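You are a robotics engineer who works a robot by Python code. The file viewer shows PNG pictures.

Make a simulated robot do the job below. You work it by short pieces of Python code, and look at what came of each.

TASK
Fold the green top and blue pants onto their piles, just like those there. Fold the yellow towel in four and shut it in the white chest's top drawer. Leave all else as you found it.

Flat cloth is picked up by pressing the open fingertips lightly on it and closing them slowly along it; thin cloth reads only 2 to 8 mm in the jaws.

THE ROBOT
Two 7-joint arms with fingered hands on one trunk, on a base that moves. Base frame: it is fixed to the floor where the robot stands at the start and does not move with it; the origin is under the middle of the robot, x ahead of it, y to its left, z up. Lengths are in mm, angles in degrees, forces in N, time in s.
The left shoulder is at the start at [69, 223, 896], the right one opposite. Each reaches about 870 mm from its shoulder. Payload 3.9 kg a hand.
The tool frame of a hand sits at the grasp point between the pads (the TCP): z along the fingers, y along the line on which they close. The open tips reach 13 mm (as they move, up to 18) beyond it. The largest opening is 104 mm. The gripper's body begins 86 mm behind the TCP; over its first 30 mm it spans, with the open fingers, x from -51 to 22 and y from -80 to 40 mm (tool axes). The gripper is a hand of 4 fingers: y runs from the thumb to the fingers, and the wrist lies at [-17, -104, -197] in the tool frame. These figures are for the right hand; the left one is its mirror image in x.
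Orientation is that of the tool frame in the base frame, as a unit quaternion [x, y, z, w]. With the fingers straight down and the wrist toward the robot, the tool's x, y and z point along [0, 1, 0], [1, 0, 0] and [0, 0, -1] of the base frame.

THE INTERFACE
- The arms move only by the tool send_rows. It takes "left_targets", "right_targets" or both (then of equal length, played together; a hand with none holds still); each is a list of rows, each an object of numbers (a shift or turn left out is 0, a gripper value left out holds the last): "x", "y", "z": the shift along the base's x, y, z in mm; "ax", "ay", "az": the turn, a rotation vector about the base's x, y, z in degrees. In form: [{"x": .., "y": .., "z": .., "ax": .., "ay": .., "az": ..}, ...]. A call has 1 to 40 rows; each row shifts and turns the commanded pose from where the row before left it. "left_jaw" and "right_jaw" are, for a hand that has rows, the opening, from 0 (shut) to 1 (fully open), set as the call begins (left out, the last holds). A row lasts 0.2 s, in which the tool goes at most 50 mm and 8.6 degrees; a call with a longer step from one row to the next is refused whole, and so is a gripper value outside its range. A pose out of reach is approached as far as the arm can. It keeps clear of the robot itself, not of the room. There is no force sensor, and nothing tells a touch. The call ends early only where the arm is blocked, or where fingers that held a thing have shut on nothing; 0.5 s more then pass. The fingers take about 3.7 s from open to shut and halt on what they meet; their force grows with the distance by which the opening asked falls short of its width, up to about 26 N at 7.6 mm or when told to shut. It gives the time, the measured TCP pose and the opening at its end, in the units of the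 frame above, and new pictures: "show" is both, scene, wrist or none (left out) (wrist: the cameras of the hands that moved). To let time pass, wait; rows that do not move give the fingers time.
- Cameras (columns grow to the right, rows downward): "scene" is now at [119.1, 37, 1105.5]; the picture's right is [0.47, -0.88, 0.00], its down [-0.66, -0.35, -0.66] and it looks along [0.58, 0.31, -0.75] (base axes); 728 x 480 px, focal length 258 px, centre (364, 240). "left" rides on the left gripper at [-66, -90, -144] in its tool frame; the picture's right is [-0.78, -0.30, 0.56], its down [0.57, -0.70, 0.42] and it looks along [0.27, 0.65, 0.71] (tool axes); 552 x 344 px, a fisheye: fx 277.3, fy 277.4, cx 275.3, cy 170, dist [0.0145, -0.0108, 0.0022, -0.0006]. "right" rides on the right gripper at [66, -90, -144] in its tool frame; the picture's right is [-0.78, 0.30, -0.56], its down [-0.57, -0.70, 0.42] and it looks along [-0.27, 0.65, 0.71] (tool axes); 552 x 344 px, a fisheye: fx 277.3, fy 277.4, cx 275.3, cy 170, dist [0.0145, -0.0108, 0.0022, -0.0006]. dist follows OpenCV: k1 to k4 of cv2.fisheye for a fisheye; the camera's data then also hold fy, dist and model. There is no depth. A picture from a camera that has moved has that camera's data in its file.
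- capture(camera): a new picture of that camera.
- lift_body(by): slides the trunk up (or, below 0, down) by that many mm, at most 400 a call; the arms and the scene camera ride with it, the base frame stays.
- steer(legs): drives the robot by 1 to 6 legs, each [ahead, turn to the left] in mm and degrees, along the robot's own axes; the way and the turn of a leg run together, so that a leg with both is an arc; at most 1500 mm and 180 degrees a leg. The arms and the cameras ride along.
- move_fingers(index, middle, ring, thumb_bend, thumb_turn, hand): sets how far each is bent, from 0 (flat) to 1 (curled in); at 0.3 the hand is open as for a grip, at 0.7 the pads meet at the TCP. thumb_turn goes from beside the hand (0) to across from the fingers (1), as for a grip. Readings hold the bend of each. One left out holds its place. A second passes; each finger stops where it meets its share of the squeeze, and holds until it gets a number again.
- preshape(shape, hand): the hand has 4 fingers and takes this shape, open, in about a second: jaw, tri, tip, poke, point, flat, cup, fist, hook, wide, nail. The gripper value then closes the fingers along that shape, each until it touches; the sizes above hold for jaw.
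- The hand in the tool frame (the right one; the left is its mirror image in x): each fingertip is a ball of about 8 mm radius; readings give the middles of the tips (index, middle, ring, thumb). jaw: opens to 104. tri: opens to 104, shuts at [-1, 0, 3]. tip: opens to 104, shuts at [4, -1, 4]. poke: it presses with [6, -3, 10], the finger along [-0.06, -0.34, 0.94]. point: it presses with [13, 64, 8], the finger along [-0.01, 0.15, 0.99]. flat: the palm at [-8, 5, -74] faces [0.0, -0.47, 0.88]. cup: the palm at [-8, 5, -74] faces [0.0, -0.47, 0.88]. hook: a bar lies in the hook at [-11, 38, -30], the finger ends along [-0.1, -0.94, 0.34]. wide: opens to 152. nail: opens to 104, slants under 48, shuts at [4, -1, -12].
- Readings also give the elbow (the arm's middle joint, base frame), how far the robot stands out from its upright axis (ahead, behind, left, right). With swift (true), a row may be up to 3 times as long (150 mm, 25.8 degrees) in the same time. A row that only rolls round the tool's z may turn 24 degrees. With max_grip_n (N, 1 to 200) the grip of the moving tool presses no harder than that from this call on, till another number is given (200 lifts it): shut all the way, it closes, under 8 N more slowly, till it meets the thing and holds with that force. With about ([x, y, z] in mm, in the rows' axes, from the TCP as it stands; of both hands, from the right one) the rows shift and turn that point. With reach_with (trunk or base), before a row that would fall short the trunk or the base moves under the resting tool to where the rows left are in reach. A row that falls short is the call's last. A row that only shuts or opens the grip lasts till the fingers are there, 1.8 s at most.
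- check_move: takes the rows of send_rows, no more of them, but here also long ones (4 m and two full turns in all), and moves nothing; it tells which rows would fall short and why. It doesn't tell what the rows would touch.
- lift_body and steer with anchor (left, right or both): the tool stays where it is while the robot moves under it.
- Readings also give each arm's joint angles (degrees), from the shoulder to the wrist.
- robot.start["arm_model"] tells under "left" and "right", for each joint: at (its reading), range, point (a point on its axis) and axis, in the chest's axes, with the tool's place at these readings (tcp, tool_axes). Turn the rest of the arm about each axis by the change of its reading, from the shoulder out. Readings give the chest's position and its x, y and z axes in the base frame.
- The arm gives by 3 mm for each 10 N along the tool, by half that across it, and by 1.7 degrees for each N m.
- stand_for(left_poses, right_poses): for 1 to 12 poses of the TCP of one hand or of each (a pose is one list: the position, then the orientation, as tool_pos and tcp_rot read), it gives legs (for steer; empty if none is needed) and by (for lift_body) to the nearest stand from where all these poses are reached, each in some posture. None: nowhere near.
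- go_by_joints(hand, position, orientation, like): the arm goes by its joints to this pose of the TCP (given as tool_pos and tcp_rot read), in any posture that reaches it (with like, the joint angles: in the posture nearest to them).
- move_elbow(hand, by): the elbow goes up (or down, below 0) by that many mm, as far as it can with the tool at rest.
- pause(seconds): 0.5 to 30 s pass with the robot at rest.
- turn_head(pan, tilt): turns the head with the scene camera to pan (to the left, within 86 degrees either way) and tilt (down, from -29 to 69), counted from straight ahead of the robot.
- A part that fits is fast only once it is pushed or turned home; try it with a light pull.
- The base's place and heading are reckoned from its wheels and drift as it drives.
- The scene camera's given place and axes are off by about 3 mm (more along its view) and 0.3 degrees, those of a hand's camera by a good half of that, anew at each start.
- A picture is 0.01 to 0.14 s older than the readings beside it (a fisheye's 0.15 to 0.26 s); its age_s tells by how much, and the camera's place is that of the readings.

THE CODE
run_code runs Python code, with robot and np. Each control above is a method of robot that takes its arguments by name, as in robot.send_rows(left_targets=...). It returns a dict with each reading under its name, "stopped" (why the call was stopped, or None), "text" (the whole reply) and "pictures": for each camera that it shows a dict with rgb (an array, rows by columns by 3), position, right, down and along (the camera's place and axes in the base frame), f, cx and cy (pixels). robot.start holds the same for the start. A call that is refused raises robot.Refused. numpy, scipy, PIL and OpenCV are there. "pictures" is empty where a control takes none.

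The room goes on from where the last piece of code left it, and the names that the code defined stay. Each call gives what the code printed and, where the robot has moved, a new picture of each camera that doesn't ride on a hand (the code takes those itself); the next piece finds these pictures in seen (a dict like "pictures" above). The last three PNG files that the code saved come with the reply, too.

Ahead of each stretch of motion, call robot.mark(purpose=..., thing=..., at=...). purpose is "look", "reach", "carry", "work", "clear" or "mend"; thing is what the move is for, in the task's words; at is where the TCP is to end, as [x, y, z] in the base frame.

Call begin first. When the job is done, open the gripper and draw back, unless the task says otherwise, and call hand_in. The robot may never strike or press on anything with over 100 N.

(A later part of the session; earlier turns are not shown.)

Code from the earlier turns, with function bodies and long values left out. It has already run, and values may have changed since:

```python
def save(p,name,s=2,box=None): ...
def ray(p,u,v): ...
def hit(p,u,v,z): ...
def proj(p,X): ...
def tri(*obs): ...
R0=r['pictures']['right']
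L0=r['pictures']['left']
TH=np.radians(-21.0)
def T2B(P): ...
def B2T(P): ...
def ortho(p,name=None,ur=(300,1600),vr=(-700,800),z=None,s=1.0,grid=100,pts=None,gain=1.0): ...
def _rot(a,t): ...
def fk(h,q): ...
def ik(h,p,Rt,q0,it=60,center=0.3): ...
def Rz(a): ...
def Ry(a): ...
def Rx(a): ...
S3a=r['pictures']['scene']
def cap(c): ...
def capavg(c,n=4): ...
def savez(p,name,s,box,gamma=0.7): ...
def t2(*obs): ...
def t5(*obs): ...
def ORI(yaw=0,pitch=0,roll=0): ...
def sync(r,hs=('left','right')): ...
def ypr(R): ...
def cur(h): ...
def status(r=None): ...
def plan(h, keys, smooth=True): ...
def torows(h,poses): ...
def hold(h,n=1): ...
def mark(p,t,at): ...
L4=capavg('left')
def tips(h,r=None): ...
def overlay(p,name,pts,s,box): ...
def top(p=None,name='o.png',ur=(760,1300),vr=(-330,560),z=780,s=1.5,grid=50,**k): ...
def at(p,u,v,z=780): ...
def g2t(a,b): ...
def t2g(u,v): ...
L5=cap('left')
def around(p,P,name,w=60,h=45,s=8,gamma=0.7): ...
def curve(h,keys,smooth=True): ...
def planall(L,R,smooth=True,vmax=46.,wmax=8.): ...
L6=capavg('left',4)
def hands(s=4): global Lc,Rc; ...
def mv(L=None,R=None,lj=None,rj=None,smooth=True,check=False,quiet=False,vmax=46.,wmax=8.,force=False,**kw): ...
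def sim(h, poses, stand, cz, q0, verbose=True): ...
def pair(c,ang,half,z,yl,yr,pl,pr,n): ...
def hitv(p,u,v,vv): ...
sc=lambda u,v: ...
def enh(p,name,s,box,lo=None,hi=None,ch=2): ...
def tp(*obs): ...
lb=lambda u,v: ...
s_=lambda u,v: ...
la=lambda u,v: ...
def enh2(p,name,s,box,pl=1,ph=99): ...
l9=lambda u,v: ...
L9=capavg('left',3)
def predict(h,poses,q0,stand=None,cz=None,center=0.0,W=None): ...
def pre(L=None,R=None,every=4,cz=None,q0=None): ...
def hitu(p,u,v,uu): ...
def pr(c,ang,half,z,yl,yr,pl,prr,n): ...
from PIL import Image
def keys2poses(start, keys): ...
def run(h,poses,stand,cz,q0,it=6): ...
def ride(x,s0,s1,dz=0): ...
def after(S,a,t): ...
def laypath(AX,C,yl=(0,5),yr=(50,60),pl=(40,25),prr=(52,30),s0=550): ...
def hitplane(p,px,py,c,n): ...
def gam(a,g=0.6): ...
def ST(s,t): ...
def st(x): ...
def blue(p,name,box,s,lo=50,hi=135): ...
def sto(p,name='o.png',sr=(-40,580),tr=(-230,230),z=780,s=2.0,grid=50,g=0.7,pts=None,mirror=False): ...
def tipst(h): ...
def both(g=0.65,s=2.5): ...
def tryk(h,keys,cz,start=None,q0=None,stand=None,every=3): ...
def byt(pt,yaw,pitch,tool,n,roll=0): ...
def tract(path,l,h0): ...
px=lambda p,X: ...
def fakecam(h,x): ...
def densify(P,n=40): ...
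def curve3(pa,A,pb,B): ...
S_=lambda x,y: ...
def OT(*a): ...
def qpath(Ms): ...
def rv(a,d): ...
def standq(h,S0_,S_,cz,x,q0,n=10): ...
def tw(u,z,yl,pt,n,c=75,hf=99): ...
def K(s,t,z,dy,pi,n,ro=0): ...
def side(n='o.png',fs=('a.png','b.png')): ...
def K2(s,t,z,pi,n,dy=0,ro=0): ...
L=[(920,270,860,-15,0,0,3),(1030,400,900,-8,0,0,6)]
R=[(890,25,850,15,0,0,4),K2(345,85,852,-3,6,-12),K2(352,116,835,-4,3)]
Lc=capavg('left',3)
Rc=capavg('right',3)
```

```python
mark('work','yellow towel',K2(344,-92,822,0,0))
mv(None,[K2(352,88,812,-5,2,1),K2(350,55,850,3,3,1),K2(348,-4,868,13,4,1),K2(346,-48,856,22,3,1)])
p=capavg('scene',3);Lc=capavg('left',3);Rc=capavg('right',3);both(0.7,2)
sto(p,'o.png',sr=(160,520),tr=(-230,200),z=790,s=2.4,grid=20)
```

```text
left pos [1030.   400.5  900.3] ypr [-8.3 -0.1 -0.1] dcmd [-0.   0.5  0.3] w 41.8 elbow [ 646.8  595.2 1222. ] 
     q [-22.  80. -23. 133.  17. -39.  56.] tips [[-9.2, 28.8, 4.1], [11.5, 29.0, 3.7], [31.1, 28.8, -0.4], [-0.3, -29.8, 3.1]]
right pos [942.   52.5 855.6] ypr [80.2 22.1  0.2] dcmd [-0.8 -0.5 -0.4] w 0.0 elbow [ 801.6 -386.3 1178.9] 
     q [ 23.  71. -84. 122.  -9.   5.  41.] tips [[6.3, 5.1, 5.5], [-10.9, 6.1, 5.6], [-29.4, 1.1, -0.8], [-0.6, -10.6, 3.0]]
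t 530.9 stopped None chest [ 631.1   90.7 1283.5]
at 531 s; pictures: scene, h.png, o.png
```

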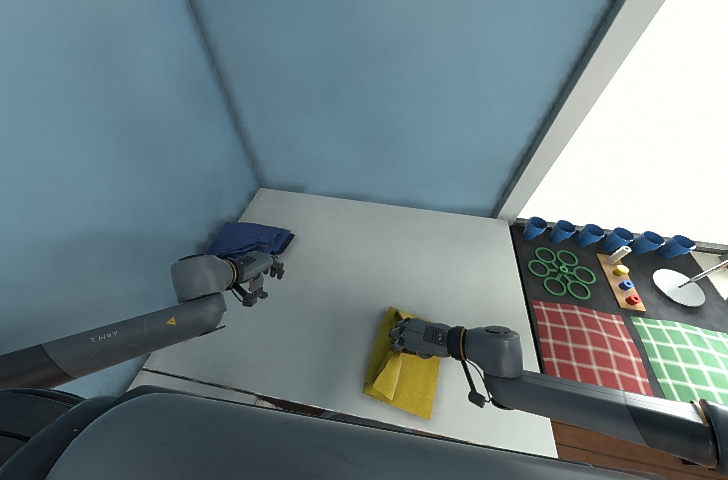

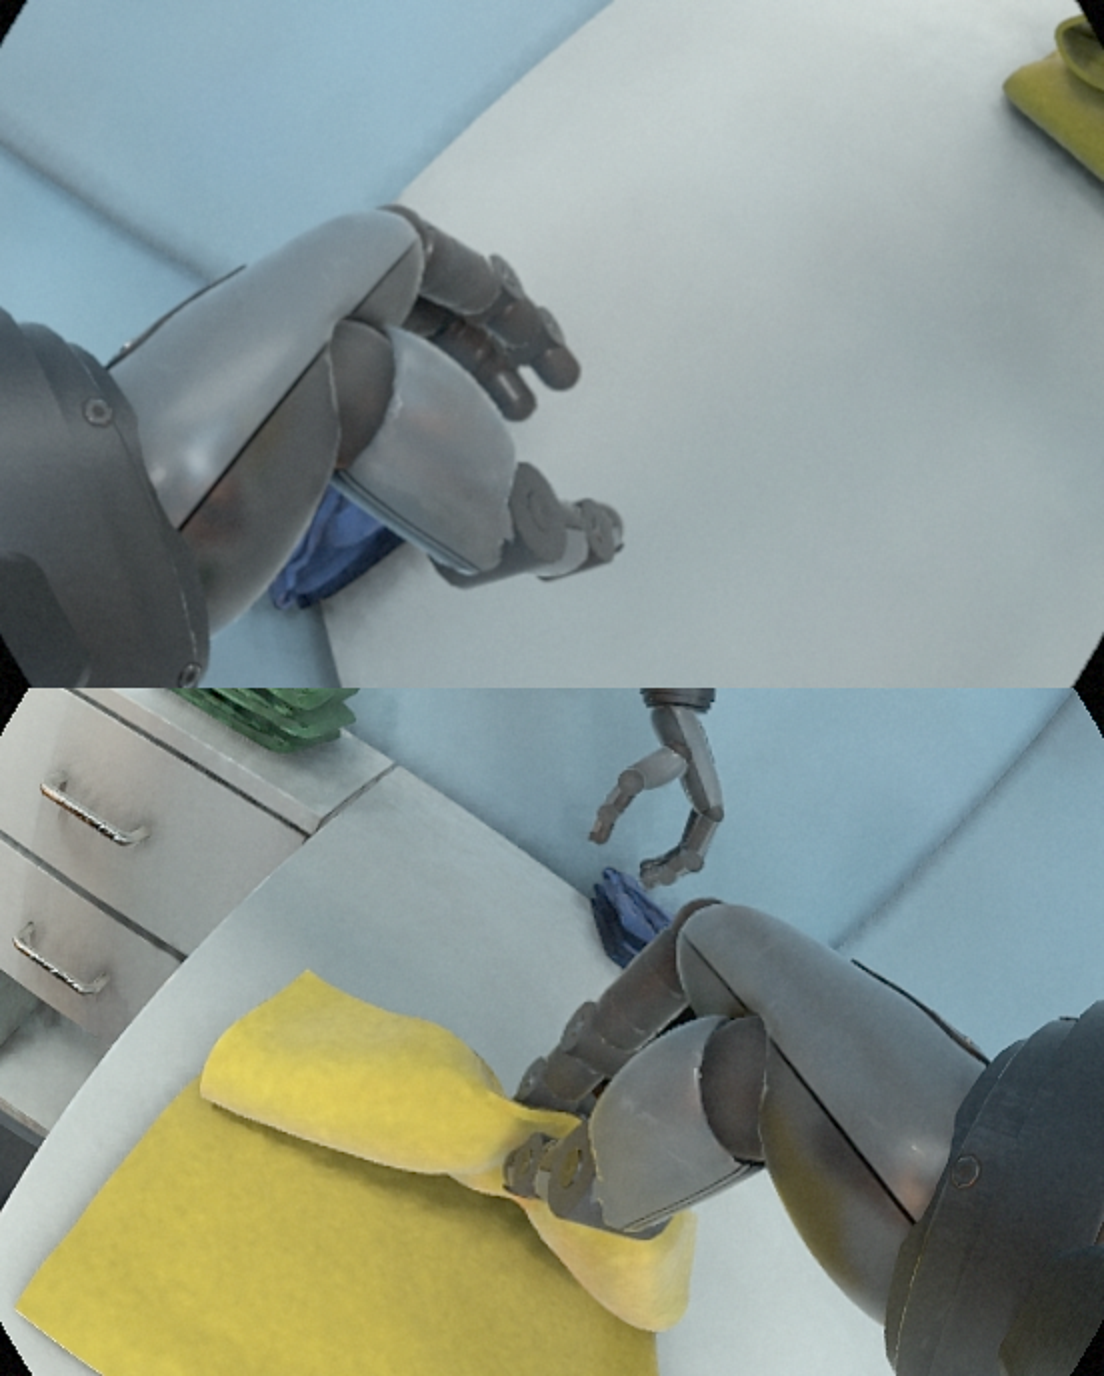

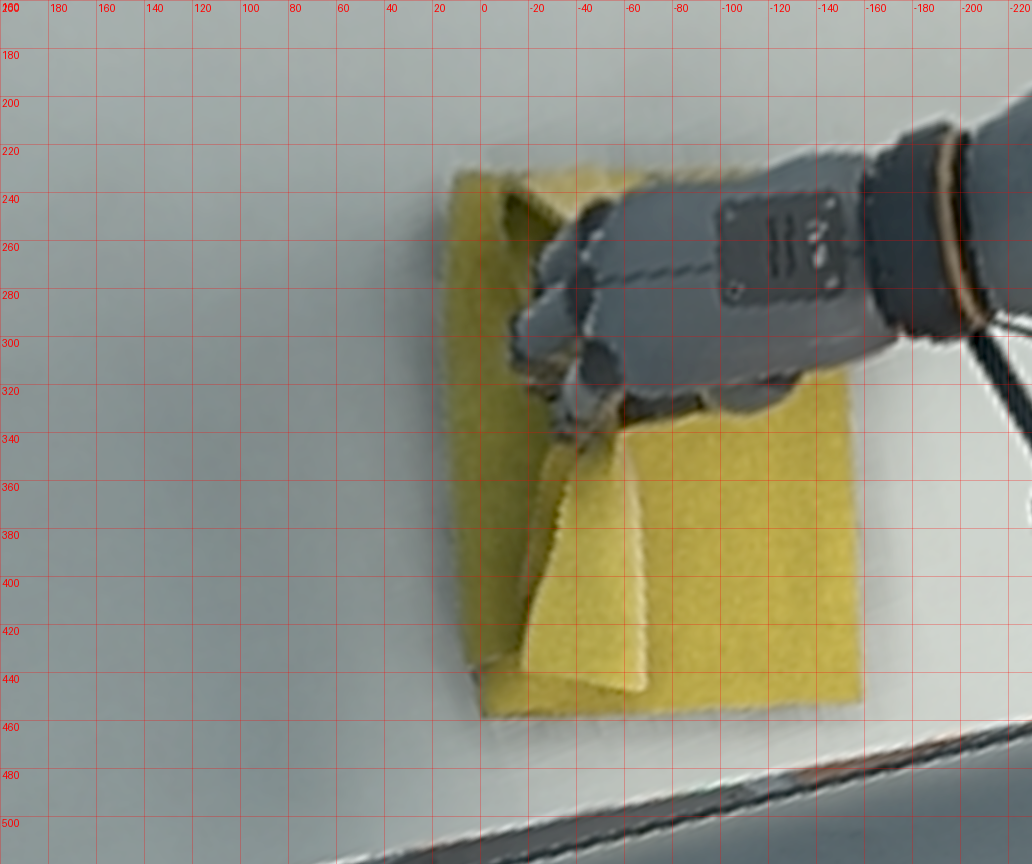

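```python
R=[K2(344,-76,846,29,3,1),K2(343,-95,829,34,3,1)]
pre(None,R,every=2)
mv(None,R)
p=capavg('scene',3);Lc=capavg('left',3);Rc=capavg('right',3);savez(Rc,'h.png',2.5,(0,0,552,344),0.9)
sto(p,'o.png',sr=(180,500),tr=(-230,100),z=795,s=3,grid=20)
```

```text
right 0 [941.3  42.7 853.4] q [ 17.  71. -79. 120.  -9.   9.  38.] e 0 elbow [ 784. -390. 1174.]
right 2 [938.7  25.3 846. ] q [  9.  71. -73. 117.  -8.  18.  33.] e 0 elbow [ 760. -392. 1168.]
right 4 [936.5  11.8 835.5] q [  5.  70. -71. 113.  -6.  25.  29.] e 0 elbow [ 747. -391. 1161.]
right 5 [935.6   6.5 829. ] q [  4.  69. -70. 110.  -5.  28.  28.] e 0 elbow [ 743. -390. 1157.]
left pos [1029.6  400.1  900.7] ypr [-8.3 -0.1 -0.1] dcmd [-0.4  0.1  0.7] w 41.8 elbow [ 646.3  596.3 1221.9] 
     q [-22.  80. -23. 133.  17. -39.  56.] tips [[-9.2, 28.8, 4.1], [11.5, 29.0, 3.7], [31.1, 28.8, -0.4], [-0.3, -29.8, 3.1]]
right pos [935.5   5.  828.7] ypr [79.9 34.2 -0. ] dcmd [-0.1 -1.5 -0.3] w 0.0 elbow [ 739.  -389.9 1154.9] 
     q [  3.  69. -69. 110.  -6.  28.  28.] tips [[7.5, 5.8, 4.8], [-11.1, 6.7, 5.8], [-29.4, 1.1, -0.8], [-0.6, -10.6, 3.0]]
t 532.7 stopped None chest [ 630.7   90.1 1282.9]
at 533 s; pictures: scene, h.png, o.png
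```

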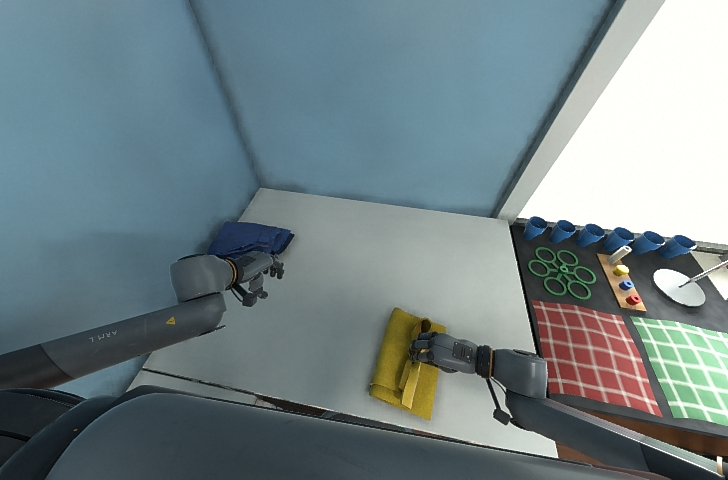

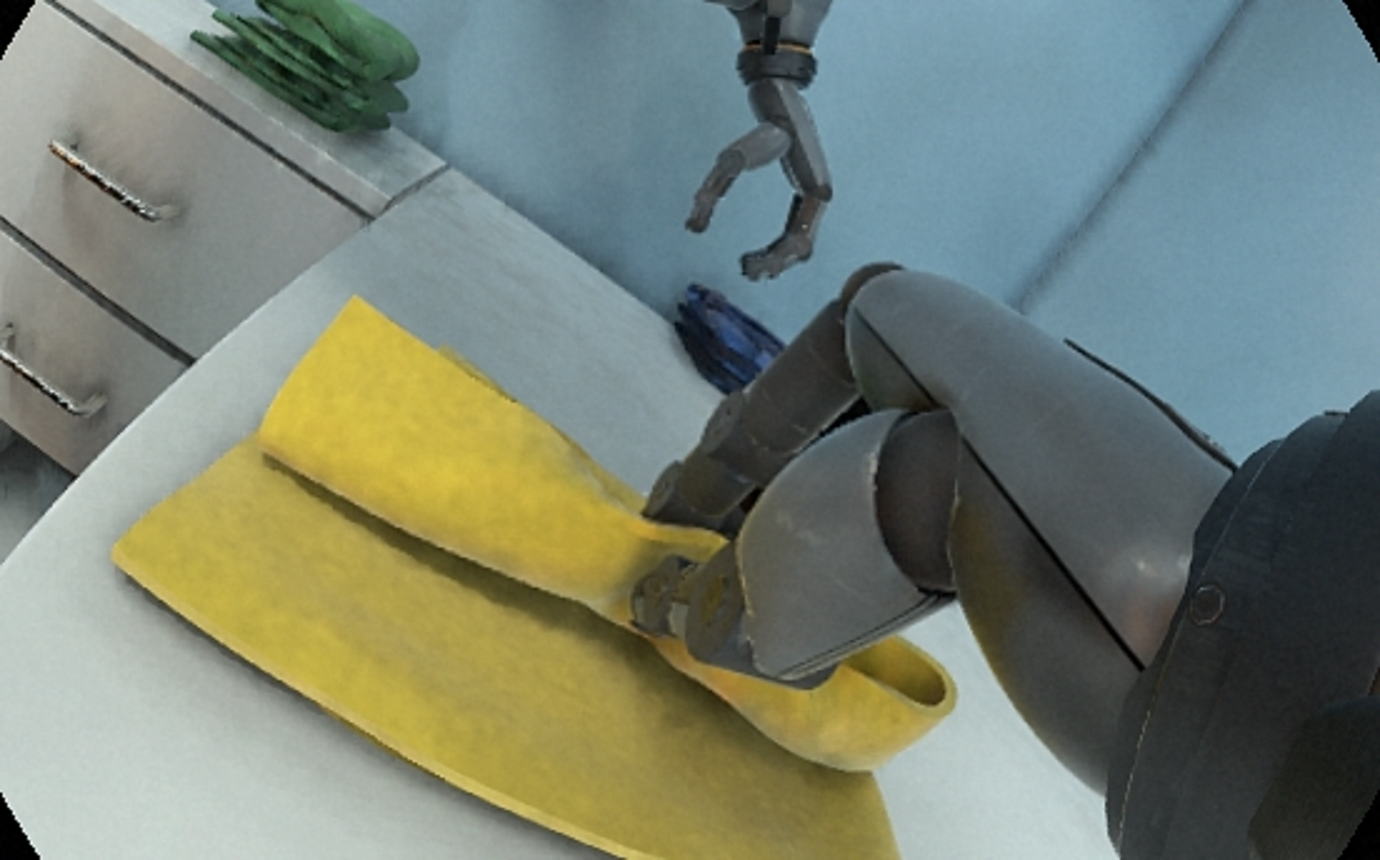

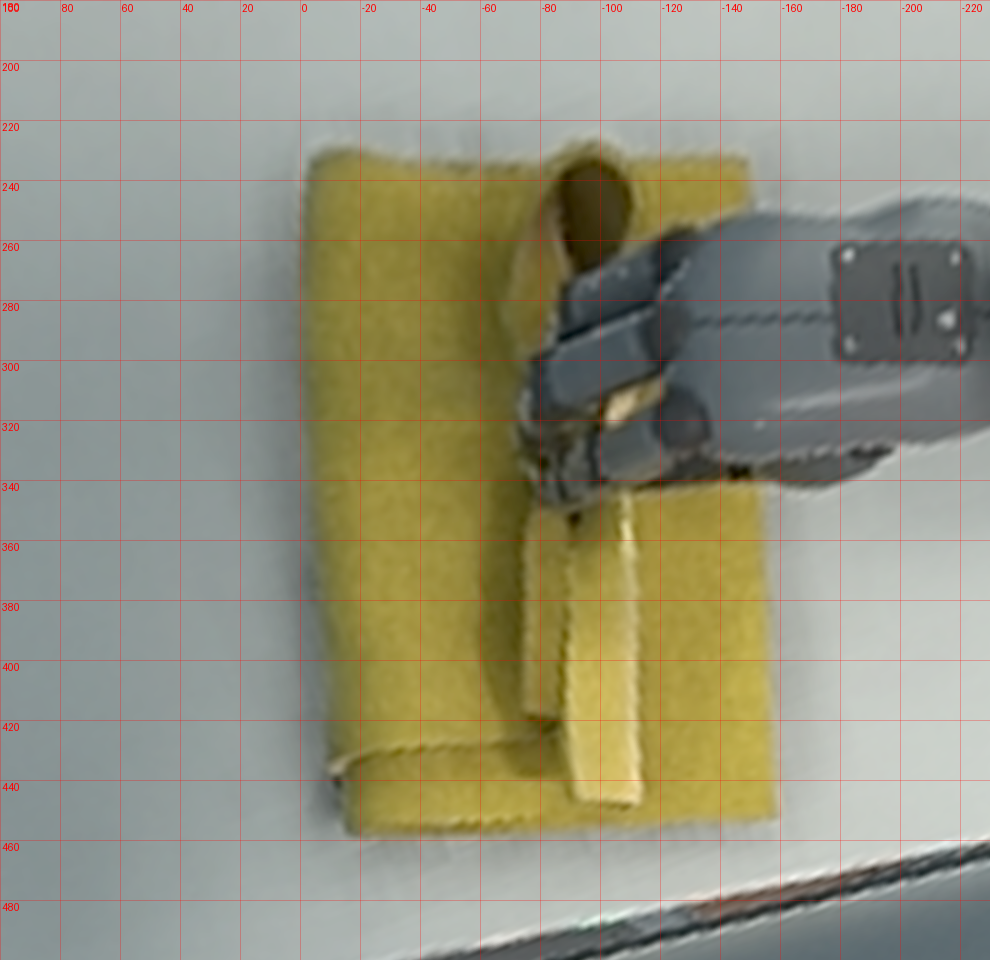

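```python
mark('work','yellow towel',K2(342,-190,814,0,0))
R=[K2(343,-101,824,20,2,1),K2(343,-122,816,0,5,1),K2(342,-188,814,0,7,1),K2(342,-192,850,0,2,1)]
pre(None,R,every=3)
mv(None,R,rj=0.42)
p=capavg('scene',3);Lc=capavg('left',3);Rc=capavg('right',3);savez(Rc,'h.png',2.5,(0,0,552,344),0.9)
sto(p,'o.png',sr=(180,500),tr=(-230,100),z=797,s=3,grid=20)
```

```text
right 0 [935.    3.7 826.3] q [  8.  72. -73. 114. -10.  19.  35.] e 0 elbow [ 755. -395. 1170.]
right 3 [932.7  -6.4 820. ] q [  36.   76. -100.  121.  -17.    0.   52.] e 0 elbow [ 826. -390. 1216.]
right 6 [929.7 -19.9 816. ] q [  56.   74. -120.  124.  -13.   -9.   56.] e 0 elbow [ 874. -373. 1249.]
right 9 [923.7 -48.7 814.7] q [  52.   79. -118.  124.  -15.   -5.   54.] e 0 elbow [ 851. -387. 1257.]
right 12 [917.4 -79.5 814. ] q [  48.   84. -115.  124.  -17.   -1.   52.] e 0 elbow [ 826. -399. 1267.]
right 15 [915.6 -88.4 850. ] q [  59.   90. -125.  129.  -19.    1.   55.] e 0 elbow [ 817. -403. 1305.]
right 15 [915.6 -88.4 850. ] q [  59.   90. -125.  129.  -19.    1.   55.] e 0 elbow [ 817. -403. 1305.]
left pos [1029.6  400.4  900.4] ypr [-8.3 -0.1 -0.1] dcmd [-0.4  0.4  0.4] w 41.8 elbow [ 646.3  596.3 1221.9] 
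     q [-22.  80. -23. 133.  17. -39.  56.] tips [[-9.2, 28.8, 4.1], [11.5, 29.0, 3.7], [31.1, 28.8, -0.4], [-0.3, -29.8, 3.1]]
right pos [914.7 -88.7 850.2] ypr [80.1  0.1 -0.2] dcmd [-0.9 -0.3  0.2] w 44.1 elbow [ 815.6 -402.4 1305.9] 
     q [  59.   91. -125.  130.  -16.    1.   51.] tips [[9.4, 29.9, 4.0], [-10.6, 30.0, 4.3], [-32.4, 30.2, -0.1], [-0.3, -31.0, 3.1]]
t 537.0 stopped None chest [ 630.6   90.5 1282.8]
at 537 s; pictures: scene, h.png, o.png
```

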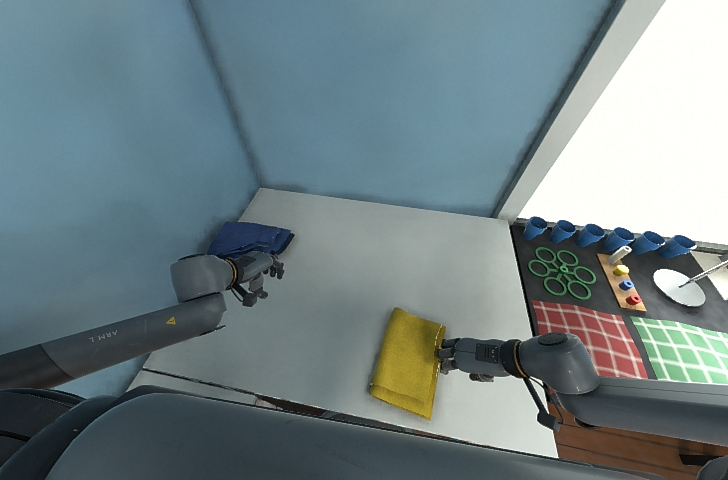

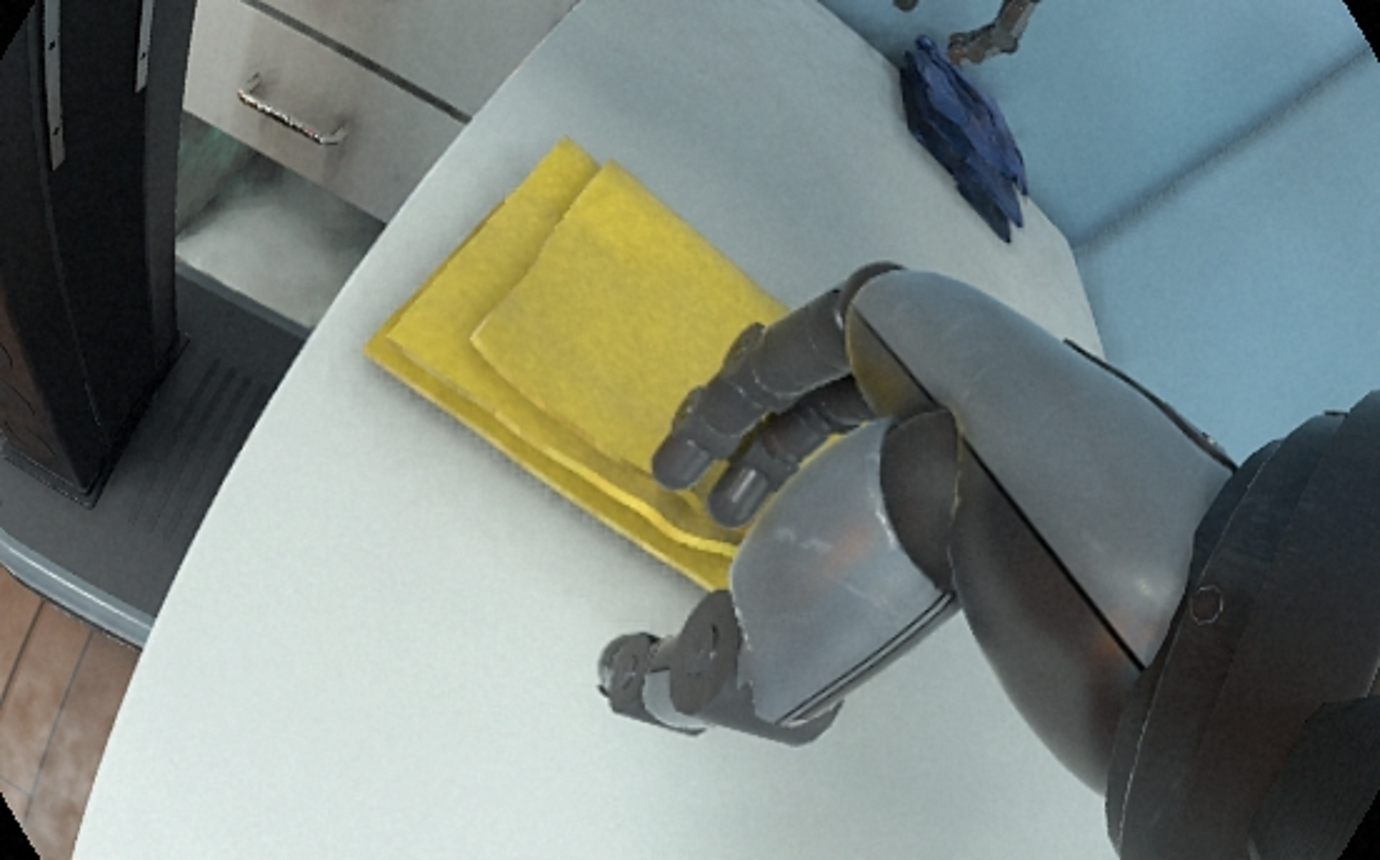

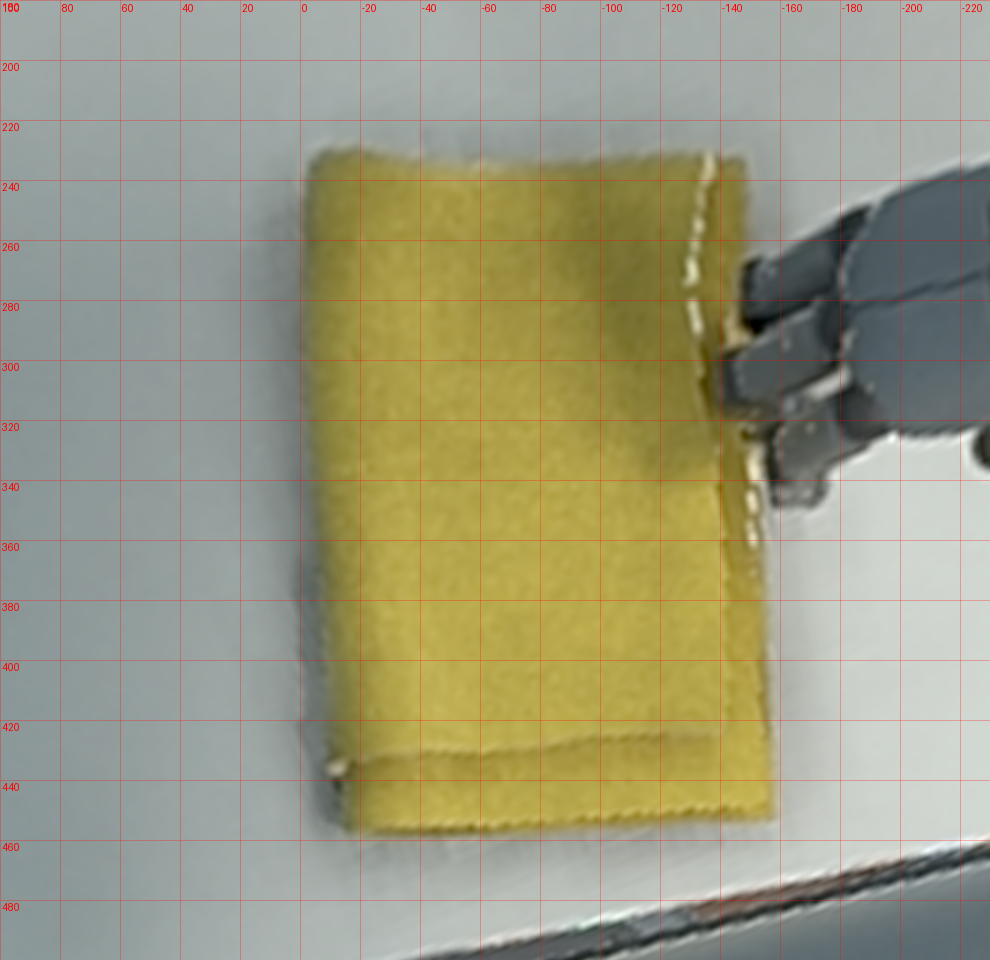

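```python
P_four=p
sp=robot.start['pictures'];print(list(sp))
for k,v in sp.items(): print(k,B2T(v['position']),np.round(Rz(-np.degrees(TH))@np.array(v['along']),2))
ims=[]
for v in list(sp.values())+[R0,L0,S3a]:
    ortho(v,'a.png',ur=(-200,1100),vr=(-900,500),z=0,s=0.33,grid=200,gain=1.5);ims.append(Image.open('a.png').copy())
J=Image.new('RGB',(ims[0].width*3,ims[0].height*2))
for i,m in enumerate(ims):J.paste(m,((i%3)*m.width,(i//3)*m.height))
J.save('o.png')
print('column',at(Rc,90/2.5,505/2.5,230),at(Rc,188/2.5,338/2.5,230))
```

```text
['scene', 'right', 'left']
scene [  97.9   77.2 1105.5] [ 0.4  0.5 -0.8]
right [386.7 128.5 972.1] [ 0.7 -0.  -0.7]
left [ 189.5  462.4 1013.7] [ 0.5  0.5 -0.7]
column [563.5 -13.1 230. ] [557.7 219.4 230. ]
at 537 s; pictures: a.png, o.png
```

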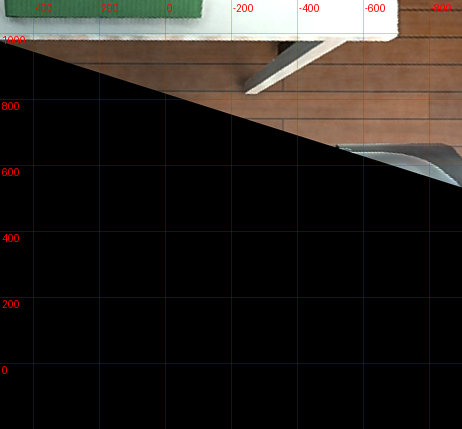

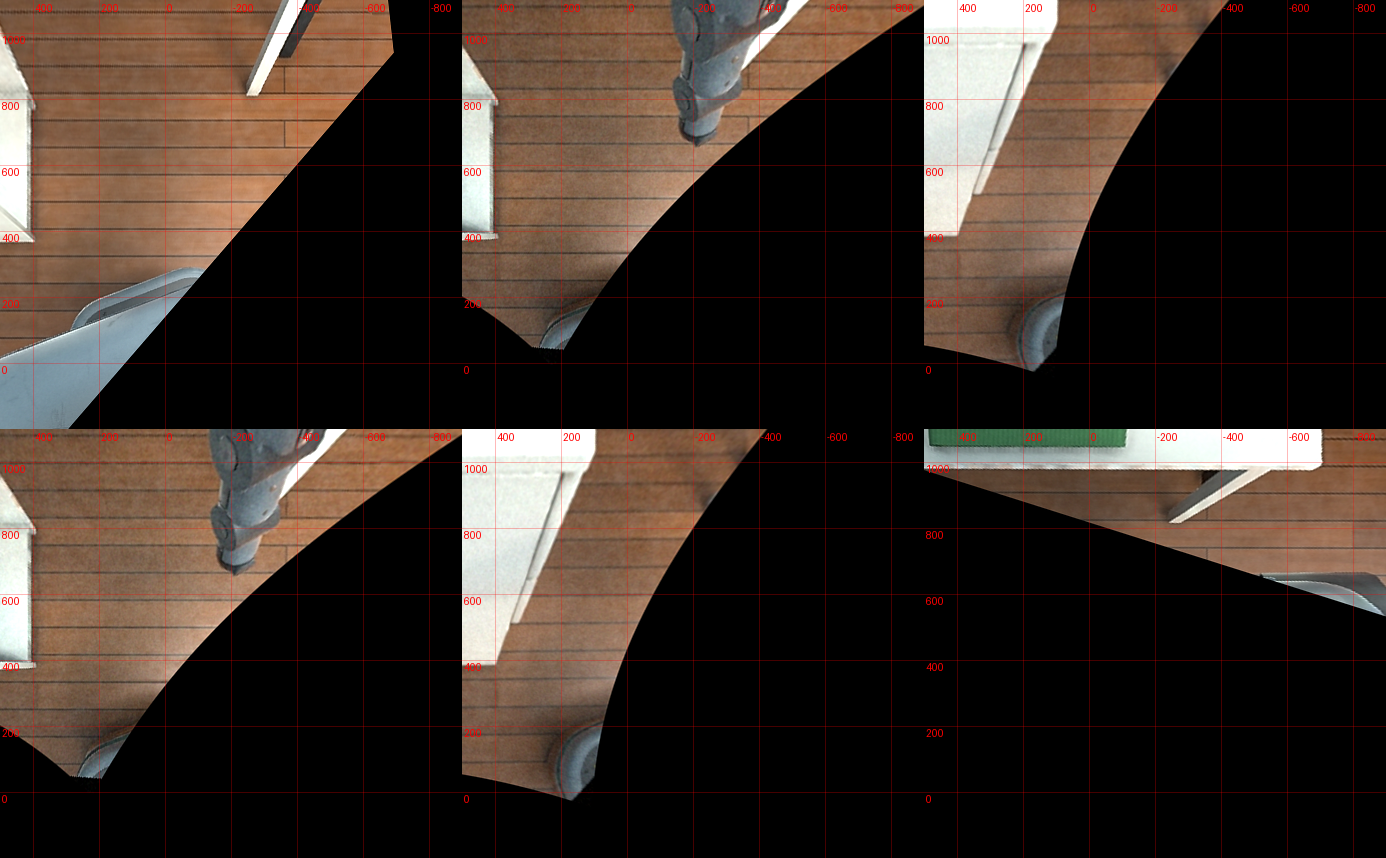

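```python
ims=[]
for v in [L5,L4,L6,L9]:
    ortho(v,'a.png',ur=(-200,1100),vr=(-900,500),z=0,s=0.45,grid=200,gain=1.5);ims.append(Image.open('a.png').copy())
J=Image.new('RGB',(ims[0].width*2,ims[0].height*2))
for i,m in enumerate(ims):J.paste(m,((i%2)*m.width,(i//2)*m.height))
J.save('o.png')
savez(L5,'a.png',2,(0,0,552,344))
```

```text
at 537 s; pictures: o.png, a.png
```

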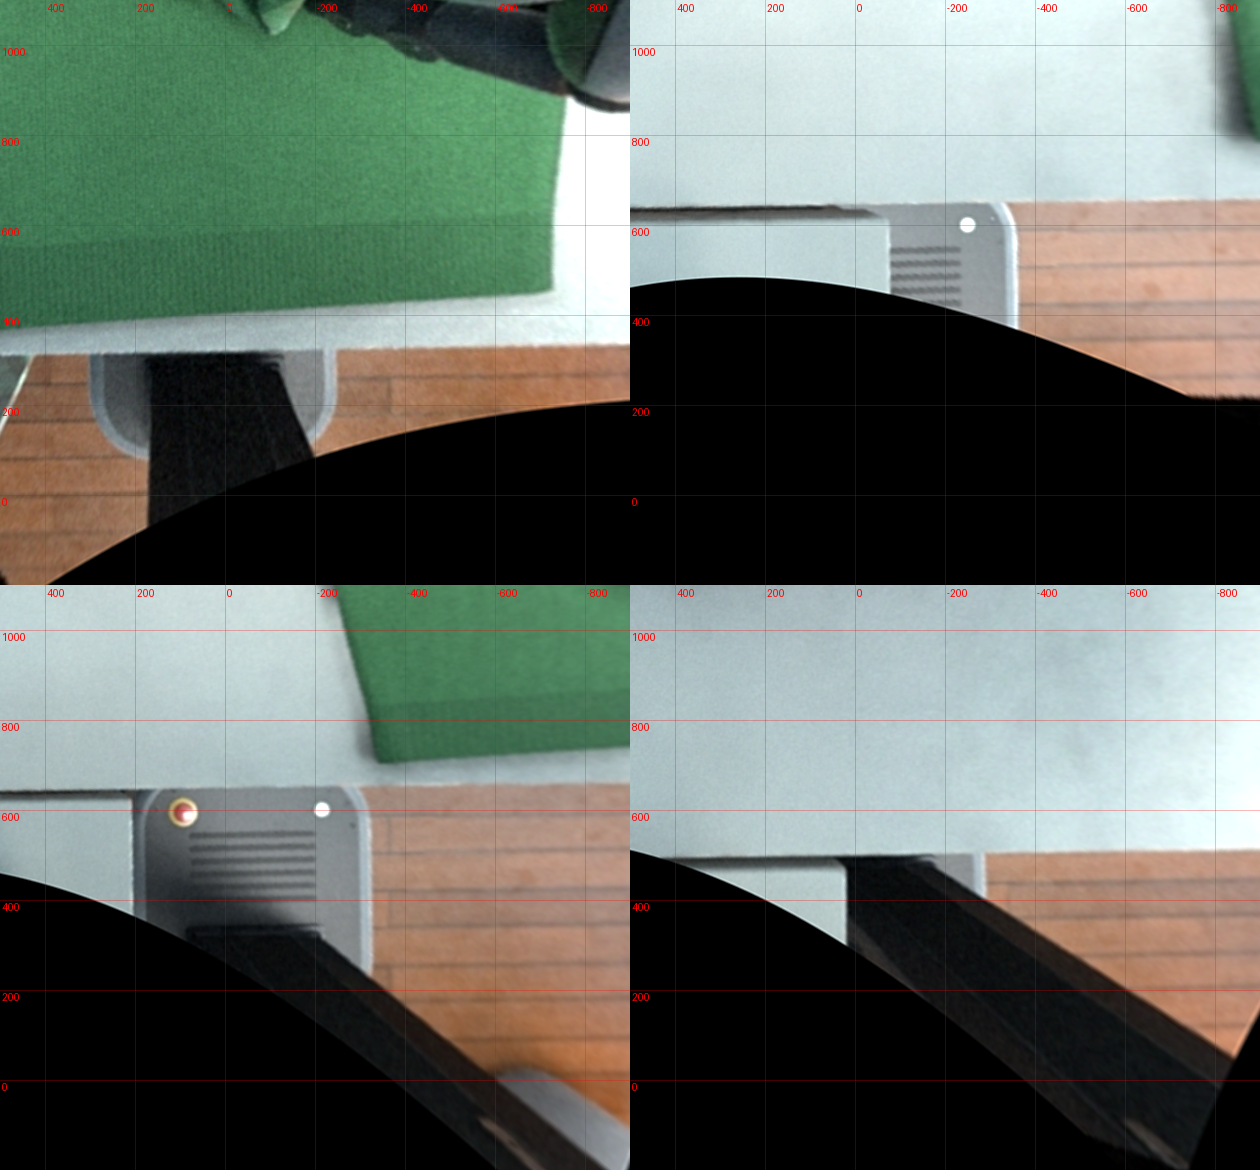

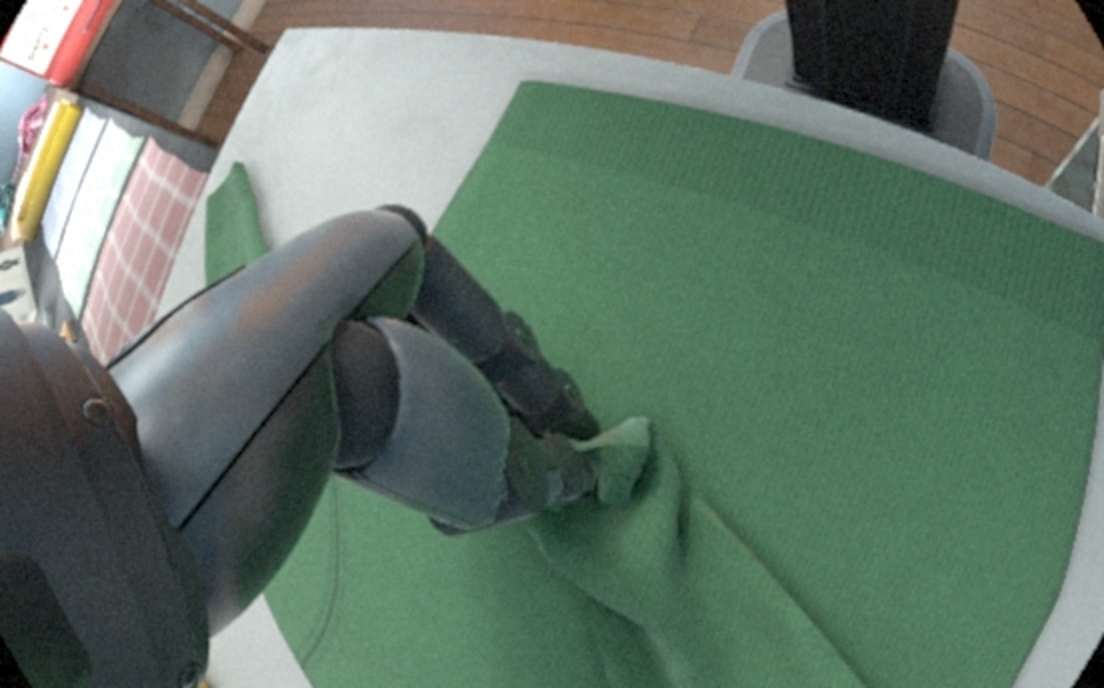

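```python
Sn=np.array([630.6,90.5,1.85]);SA=after(after(Sn,-60,70),-240,12);print(SA)
print({k:(j['range']) for k,j in enumerate(robot.start['arm_model']['left']['joints'])} if 'joints' in robot.start['arm_model']['left'] else robot.start['arm_model']['left'])
# pre-drive poses
Lp=[(1010,250,935,0,30,0,6)]
Rp=[(975,-190,930,35,0,0,5),(985,-250,975,0,0,0,4)]
qL=tryk('left',Lp,1283,stand=Sn,every=10);qR=tryk('right',Rp,1283,stand=Sn,every=3)
xL=ride(Lp[-1],Sn,SA,-100);xR=ride(Rp[-1],Sn,SA,-100);print(np.round(xL),np.round(xR))
for pi in (50,65):
    print('pitch',pi)
    tryk('left',[(560,230,760,90,pi-5,0,5),(583,300,690,90,pi,0,4),(583,350,660,90,pi,0,3),(583,110,660,90,pi,0,9)],1183,start=xL,q0=qL,stand=SA,every=3)
print('right')
tryk('right',[(955,100,840,80,0,0,3),(955,100,797,80,0,0,3),(930,100,950,80,0,0,4),(620,200,950,90,0,0,9),(590,200,760,90,0,0,6),(590,290,610,90,-10,0,6)],1183,start=xR,q0=qR,stand=SA,every=3)
```

```text
[ 535.1 -177.5   83.8]
{'at': [-3.46, 70.99, 42.51, 128.81, 79.32, -98.95, 24.91], 'range': [[-66.0, 170.0], [-23.0, 147.0], [-147.0, 147.0], [2.0, 144.0], [-164.0, 164.0], [-115.0, 115.0], [-172.0, 172.0]], 'point': [[69.9, 153.5, 0.1], [68.6, 223.0, 0.1], [65.5, 304.9, -28.0], [81.2, 503.2, -76.0], [162.5, 484.8, 0.4], [326.7, 445.6, 170.7], [360.1, 445.8, 127.0]], 'axis': [[0.0, -0.9553, -0.2956], [0.9982, 0.0179, -0.0576], [0.0356, -0.9452, 0.3246], [0.6386, -0.2283, -0.7349], [-0.6213, 0.4105, -0.6675], [-0.3279, -0.9099, -0.2543], [-0.6063, -0.0038, 0.7952]], 'slides': [False, False, False, False, False, False, False], 'tcp': [432.4, 429.4, -25.2], 'tool_axes': [[-0.0077, 1.0, -0.0011], [1.0, 0.0077, 0.0057], [0.0057, -0.0011, -1.0]]}
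left 0 [1027.  375.  906.   -7.    5.    0.] q [-25.  72. -24. 135.   5. -42.  59.] e 0 elbow [ 625.  583. 1190.]
left 5 [1010.  250.  935.    0.   30.    0.] q [-36.  35. -37. 131. -59. -38.  73.] e 0 elbow [ 531.  448. 1077.]
right 0 [ 927. -109.  866.   71.    0.    0.] q [  52.   97. -117.  132.  -13.   -0.   53.] e 0 elbow [ 784. -410. 1318.]
right 3 [ 963. -170.  914.   44.    0.    0.] q [  1. 111. -56. 131. -49.  -0. 116.] e 7 elbow [ 734. -408. 1364.]
right 6 [ 980. -220.  952.   18.    0.    0.] q [ 22. 124. -79. 137. -43. -11. 131.] e 0 elbow [ 709. -387. 1419.]
right 8 [ 985. -250.  975.    0.    0.    0.] q [ 17. 131. -75. 143. -27. -20. 131.] e 0 elbow [ 703. -368. 1450.]
[430. 220. 835.  82.  30.   0.] [922. 126. 875.  82.   0.   0.]
pitch 50
left 0 [456. 222. 820.  84.  33.   0.] q [-35.  28. -40. 125. -71. -37.  80.] e 0 elbow [ 197. -230.  960.]
left 3 [534. 228. 775.  88.  42.   0.] q [-26.  16. -47. 103. -98. -46. 103.] e 0 elbow [ 256. -197.  922.]
left 6 [572. 265. 725.  90.  48.   0.] q [ -14.    9.  -48.   81. -106.  -53.  117.] e 0 elbow [ 292. -136.  898.]
left 9 [583. 317. 680.  90.  50.   0.] q [  -2.    4.  -46.   61. -109.  -56.  129.] e 0 elbow [321. -73. 893.]
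left 12 [583. 323. 660.  90.  50.   0.] q [   1.    3.  -46.   54. -110.  -58.  134.] e 0 elbow [331. -58. 894.]
left 15 [583. 243. 660.  90.  50.   0.] q [  -9.    5.  -51.   62. -113.  -63.  132.] e 0 elbow [ 314. -111.  894.]
left 18 [583. 163. 660.  90.  50.   0.] q [ -17.    7.  -56.   65. -116.  -69.  132.] e 0 elbow [ 303. -156.  901.]
left 20 [583. 110. 660.  90.  50.   0.] q [ -22.    8.  -59.   66. -119.  -73.  133.] e 0 elbow [ 299. -181.  909.]
pitch 65
left 0 [456. 222. 820.  84.  36.   0.] q [-36.  28. -38. 123. -79. -35.  88.] e 0 elbow [ 200. -235.  962.]
left 3 [534. 228. 775.  88.  54.   0.] q [ -23.   18.  -47.   95. -114.  -53.  121.] e 0 elbow [ 247. -179.  917.]
left 6 [572. 265. 725.  90.  62.   0.] q [ -10.    8.  -48.   68. -123.  -66.  134.] e 0 elbow [ 301. -113.  894.]
left 9 [583. 317. 680.  90.  65.   0.] q [   4.   -1.  -44.   42. -126.  -72.  146.] e 0 elbow [350. -44. 897.]
left 12 [583. 323. 660.  90.  65.   0.] q [   9.   -4.  -43.   30. -126.  -76.  151.] e 0 elbow [372. -22. 903.]
left 15 [583. 243. 660.  90.  65.   0.] q [  -3.   -1.  -48.   41. -128.  -79.  147.] e 0 elbow [349. -81. 894.]
left 18 [583. 163. 660.  90.  65.   0.] q [ -12.    0.  -52.   46. -131.  -84.  145.] e 0 elbow [ 338. -128.  896.]
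left 20 [583. 110. 660.  90.  65.   0.] q [ -17.    1.  -55.   46. -132.  -89.  145.] e 0 elbow [ 337. -154.  901.]
right
right 0 [933. 117. 863.  81.   0.   0.] q [ 19. 129. -80. 141. -33. -20. 135.] e 0 elbow [1004. -173. 1343.]
right 3 [955. 100. 826.  80.   0.   0.] q [ 21. 124. -88. 133. -44. -21. 143.] e 0 elbow [1019. -170. 1317.]
right 6 [949. 100. 835.  80.   0.   0.] q [ 21. 126. -88. 136. -42. -21. 142.] e 0 elbow [1015. -173. 1325.]
right 9 [930. 100. 950.  80.   0.   0.] q [ 32. 146. -83. 143. -43.  -3. 151.] e 29 elbow [ 948. -221. 1388.]
right 12 [827. 133. 950.  83.   0.   0.] q [  7. 146. -47. 143. -21. -18. 153.] e 151 elbow [ 943. -148. 1412.]
right 15 [723. 167. 950.  87.   0.   0.] q [  4. 146. -19. 143.  19. -29. 134.] e 306 elbow [ 935. -133. 1419.]
right 18 [620. 200. 950.  90.   0.   0.] q [-47. 146.  46. 143.  45. -53. 124.] e 158 elbow [ 944.   -6. 1366.]
right 21 [605. 200. 855.  90.   0.   0.] q [-65. 146.  47. 142.  23. -62. 135.] e 210 elbow [ 961.   18. 1319.]
right 24 [590. 200. 760.  90.   0.   0.] q [-65. 146.  38. 137.   8. -65. 152.] e 377 elbow [ 964.   16. 1316.]
right 27 [590. 245. 685.  90.  -5.   0.] q [-65. 146.  36. 126.   5. -55. 158.] e 480 elbow [ 965.   16. 1315.]
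right 30 [590. 290. 610.  90. -10.   0.] q [-65. 146.  33. 115.   0. -46. 164.] e 593 elbow [ 966.   15. 1315.]
right 30 [590. 290. 610.  90. -10.   0.] q [-65. 146.  33. 115.   0. -46. 164.] e 593 elbow [ 966.   15. 1315.]
at 537 s; pictures: none, as the robot has not moved
```

```python
R1=[K2(342,-60,848,-6,4,1),K2(342,-22,832,-9,2,1),K2(342,-22,795,-9,3,1),K2(342,-42,794,-18,4,1)]
R2=[K2(342,-50,830,-18,2,1),K2(338,-90,910,-12,3,1),(1000,10,975,55,-5,0,4),(1055,15,1015,8,0,0,6)]
qR=tryk('right',R1+R2,1283,stand=Sn,every=3)
mv(None,R1+R2,check=True)
xR=ride(R2[-1],Sn,SA,0);print(np.round(xR))
q=tryk('right',[tuple(xR)+(4,)],1183,start=xR-[0,0,100,0,0,0],q0=qR,stand=SA,every=4)
q=tryk('right',[(600,215,900,90,-10,0,4),(590,205,720,90,-15,0,6),(590,250,670,90,-20,0,3),(590,290,610,90,-18,0,3),(590,280,800,90,0,0,5)],1183,start=xR,q0=q,stand=SA,every=3)
```

```text
right 0 [923. -56. 850.  80.  -2.   0.] q [  66.   83. -130.  130.  -14.   -6.   56.] e 0 elbow [ 855. -386. 1299.]
right 3 [944.  40. 848.  80.  -6.   0.] q [  79.   58. -132.  128.    1.  -21.   64.] e 0 elbow [ 957. -302. 1287.]
right 6 [952.  78. 820.  80.  -9.   0.] q [  79.   46. -130.  121.    8.  -24.   66.] e 0 elbow [ 988. -250. 1267.]
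right 9 [951.  73. 795.  80. -11.   0.] q [  77.   43. -131.  117.    9.  -24.   66.] e 0 elbow [ 991. -239. 1253.]
right 12 [948.  58. 794.  80. -18.   0.] q [  84.   38. -135.  119.   18.  -26.   66.] e 0 elbow [1005. -208. 1276.]
right 15 [945.  37. 857.  80. -16.   0.] q [  93.   48. -138.  131.   17.  -25.   65.] e 0 elbow [ 991. -243. 1333.]
right 18 [956.  10. 926.  74. -10.   0.] q [ 102.   66. -143.  141.   15.  -21.   63.] e 0 elbow [ 939. -307. 1384.]
right 21 [1000.   10.  975.   55.   -5.    0.] q [ 104.   76. -140.  143.   17.  -26.   74.] e 25 elbow [ 901. -338. 1396.]
right 24 [1028.   12.  995.   32.   -2.    0.] q [ 103.   76. -135.  143.   16.  -42.   96.] e 54 elbow [ 904. -336. 1394.]
right 27 [1055.   15. 1015.    8.    0.    0.] q [ 106.   69. -130.  143.   25.  -60.  117.] e 57 elbow [ 928. -308. 1406.]
right 27 [1055.   15. 1015.    8.    0.    0.] q [ 106.   69. -130.  143.   25.  -60.  117.] e 57 elbow [ 928. -308. 1406.]
rows 29 | every row is in reach
[ 669.  232. 1015.   90.    0.    0.]
right 0 [669. 232. 940.  90.   0.   0.] q [ 111.   72. -130.  143.   31.  -59.  114.] e 90 elbow [ 975.   45. 1323.]
right 3 [ 669.  232. 1015.   90.    0.    0.] q [ 130.   81. -130.  143.   51.  -58.  103.] e 152 elbow [ 984.  -14. 1365.]
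right 0 [652. 228. 986.  90.  -2.   0.] q [ 127.   72. -130.  143.   49.  -56.  111.] e 116 elbow [ 957.   26. 1371.]
right 3 [600. 215. 900.  90. -10.   0.] q [ 115.   49. -126.  142.   47.  -54.  123.] e 0 elbow [ 884.  117. 1338.]
right 6 [595. 210. 810.  90. -12.   0.] q [ 102.   40. -129.  132.   36.  -54.  129.] e 0 elbow [ 863.  153. 1269.]
right 9 [590. 205. 720.  90. -15.   0.] q [  90.   31. -132.  118.   30.  -51.  132.] e 0 elbow [ 843.  168. 1196.]
right 12 [590. 250. 670.  90. -20.   0.] q [  86.   24. -132.  101.   41.  -39.  122.] e 0 elbow [ 817.  172. 1168.]
right 15 [590. 290. 610.  90. -18.   0.] q [  78.   17. -134.   83.   42.  -33.  119.] e 0 elbow [ 794.  165. 1113.]
right 18 [590. 284. 724.  90.  -7.   0.] q [  89.   30. -130.  109.   27.  -49.  131.] e 0 elbow [ 838.  169. 1193.]
right 20 [590. 280. 800.  90.   0.   0.] q [  97.   37. -129.  122.   24.  -58.  134.] e 0 elbow [ 856.  161. 1242.]
at 537 s; pictures: scene
```

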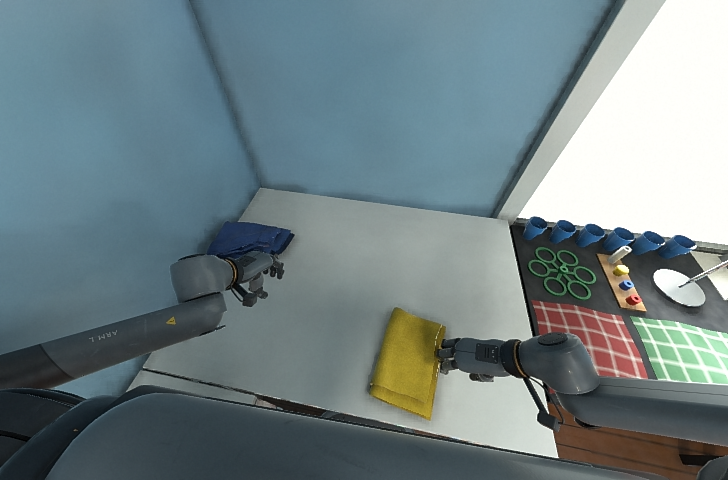

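```python
R1=[K2(342,-70,850,-6,4,1),K2(342,-22,834,-9,2,1),K2(342,-21,808,-9,2,1),K2(342,-21,796,-9,2,1)]
R2=[K2(342,-42,794,-18,4,1),K2(342,-44,830,-18,2,1),K2(322,-50,905,-14,3,1),(1065,30,990,55,-8,0,4),(1160,5,1050,8,-5,0,6)]
qR=tryk('right',R1+R2,1283,stand=Sn,every=3)
mark('reach','yellow towel',K2(342,-21,796,0,0))
mv(None,R1,rj=0.48)
print(tipst('right'),[round(x[2],1) for x in tips('right')])
Lc=capavg('left',3);Rc=capavg('right',3)
savez(Lc,'a.png',5,(400,0,552,210));savez(Rc,'b.png',5,(152,120,342,330));side()
```

```text
right 0 [922. -59. 850.  80.  -2.   0.] q [  66.   83. -130.  130.  -14.   -5.   56.] e 0 elbow [ 853. -388. 1301.]
right 3 [942.  31. 850.  80.  -6.   0.] q [  79.   60. -132.  129.   -0.  -20.   63.] e 0 elbow [ 951. -310. 1291.]
right 6 [952.  78. 821.  80.  -9.   0.] q [  79.   46. -130.  121.    8.  -24.   66.] e 0 elbow [ 988. -250. 1268.]
right 9 [953.  78. 796.  80.  -9.   0.] q [  75.   44. -129.  117.    6.  -23.   66.] e 0 elbow [ 986. -247. 1245.]
right 12 [949.  63. 794.  80. -16.   0.] q [  82.   39. -134.  118.   15.  -26.   66.] e 0 elbow [1001. -218. 1269.]
right 15 [948.  56. 830.  80. -18.   0.] q [  90.   40. -136.  125.   20.  -26.   66.] e 0 elbow [1005. -211. 1311.]
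right 18 [966.  46. 905.  80. -14.   0.] q [ 103.   51. -140.  134.   23.  -20.   63.] e 0 elbow [ 981. -242. 1383.]
right 21 [1040.   34.  969.   61.  -10.    0.] q [ 113.   61. -140.  135.   33.  -18.   69.] e 0 elbow [ 945. -272. 1428.]
right 24 [1097.   22. 1010.   39.   -7.    0.] q [ 117.   65. -137.  134.   41.  -26.   81.] e 0 elbow [ 927. -285. 1442.]
right 27 [1144.    9. 1040.   16.   -6.    0.] q [ 119.   64. -133.  131.   50.  -38.   95.] e 0 elbow [ 926. -278. 1451.]
right 28 [1160.    5. 1050.    8.   -5.    0.] q [ 120.   63. -132.  130.   54.  -42.  100.] e 0 elbow [ 928. -272. 1456.]
left pos [1029.3  400.   900.5] ypr [-8.3  0.1 -0.1] dcmd [-0.7  0.   0.5] w 41.8 elbow [ 646.5  595.2 1221.8] 
     q [-22.  80. -23. 133.  17. -39.  56.] tips [[-9.2, 28.8, 4.1], [11.5, 29.0, 3.7], [31.1, 28.8, -0.4], [-0.3, -29.8, 3.1]]
right pos [951.9  78.7 798. ] ypr [80.1 -9.   0.1] dcmd [-0.7  0.2  2. ] w 49.1 elbow [ 985.6 -248.4 1246. ] 
     q [  75.   44. -129.  117.    6.  -23.   66.] tips [[10.0, 30.7, 4.4], [-10.8, 31.9, 3.2], [-32.0, 31.7, -0.3], [-0.2, -35.0, 2.3]]
t 539.4 stopped None chest [ 629.9   90.1 1283.7]
[array([354.,   8.]), array([333.,  10.]), array([312.,  12.]), array([341., -56.])] [np.float64(788.9), np.float64(789.8), np.float64(793.3), np.float64(801.2)]
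at 539 s; pictures: scene, a.png, b.png, o.png
```

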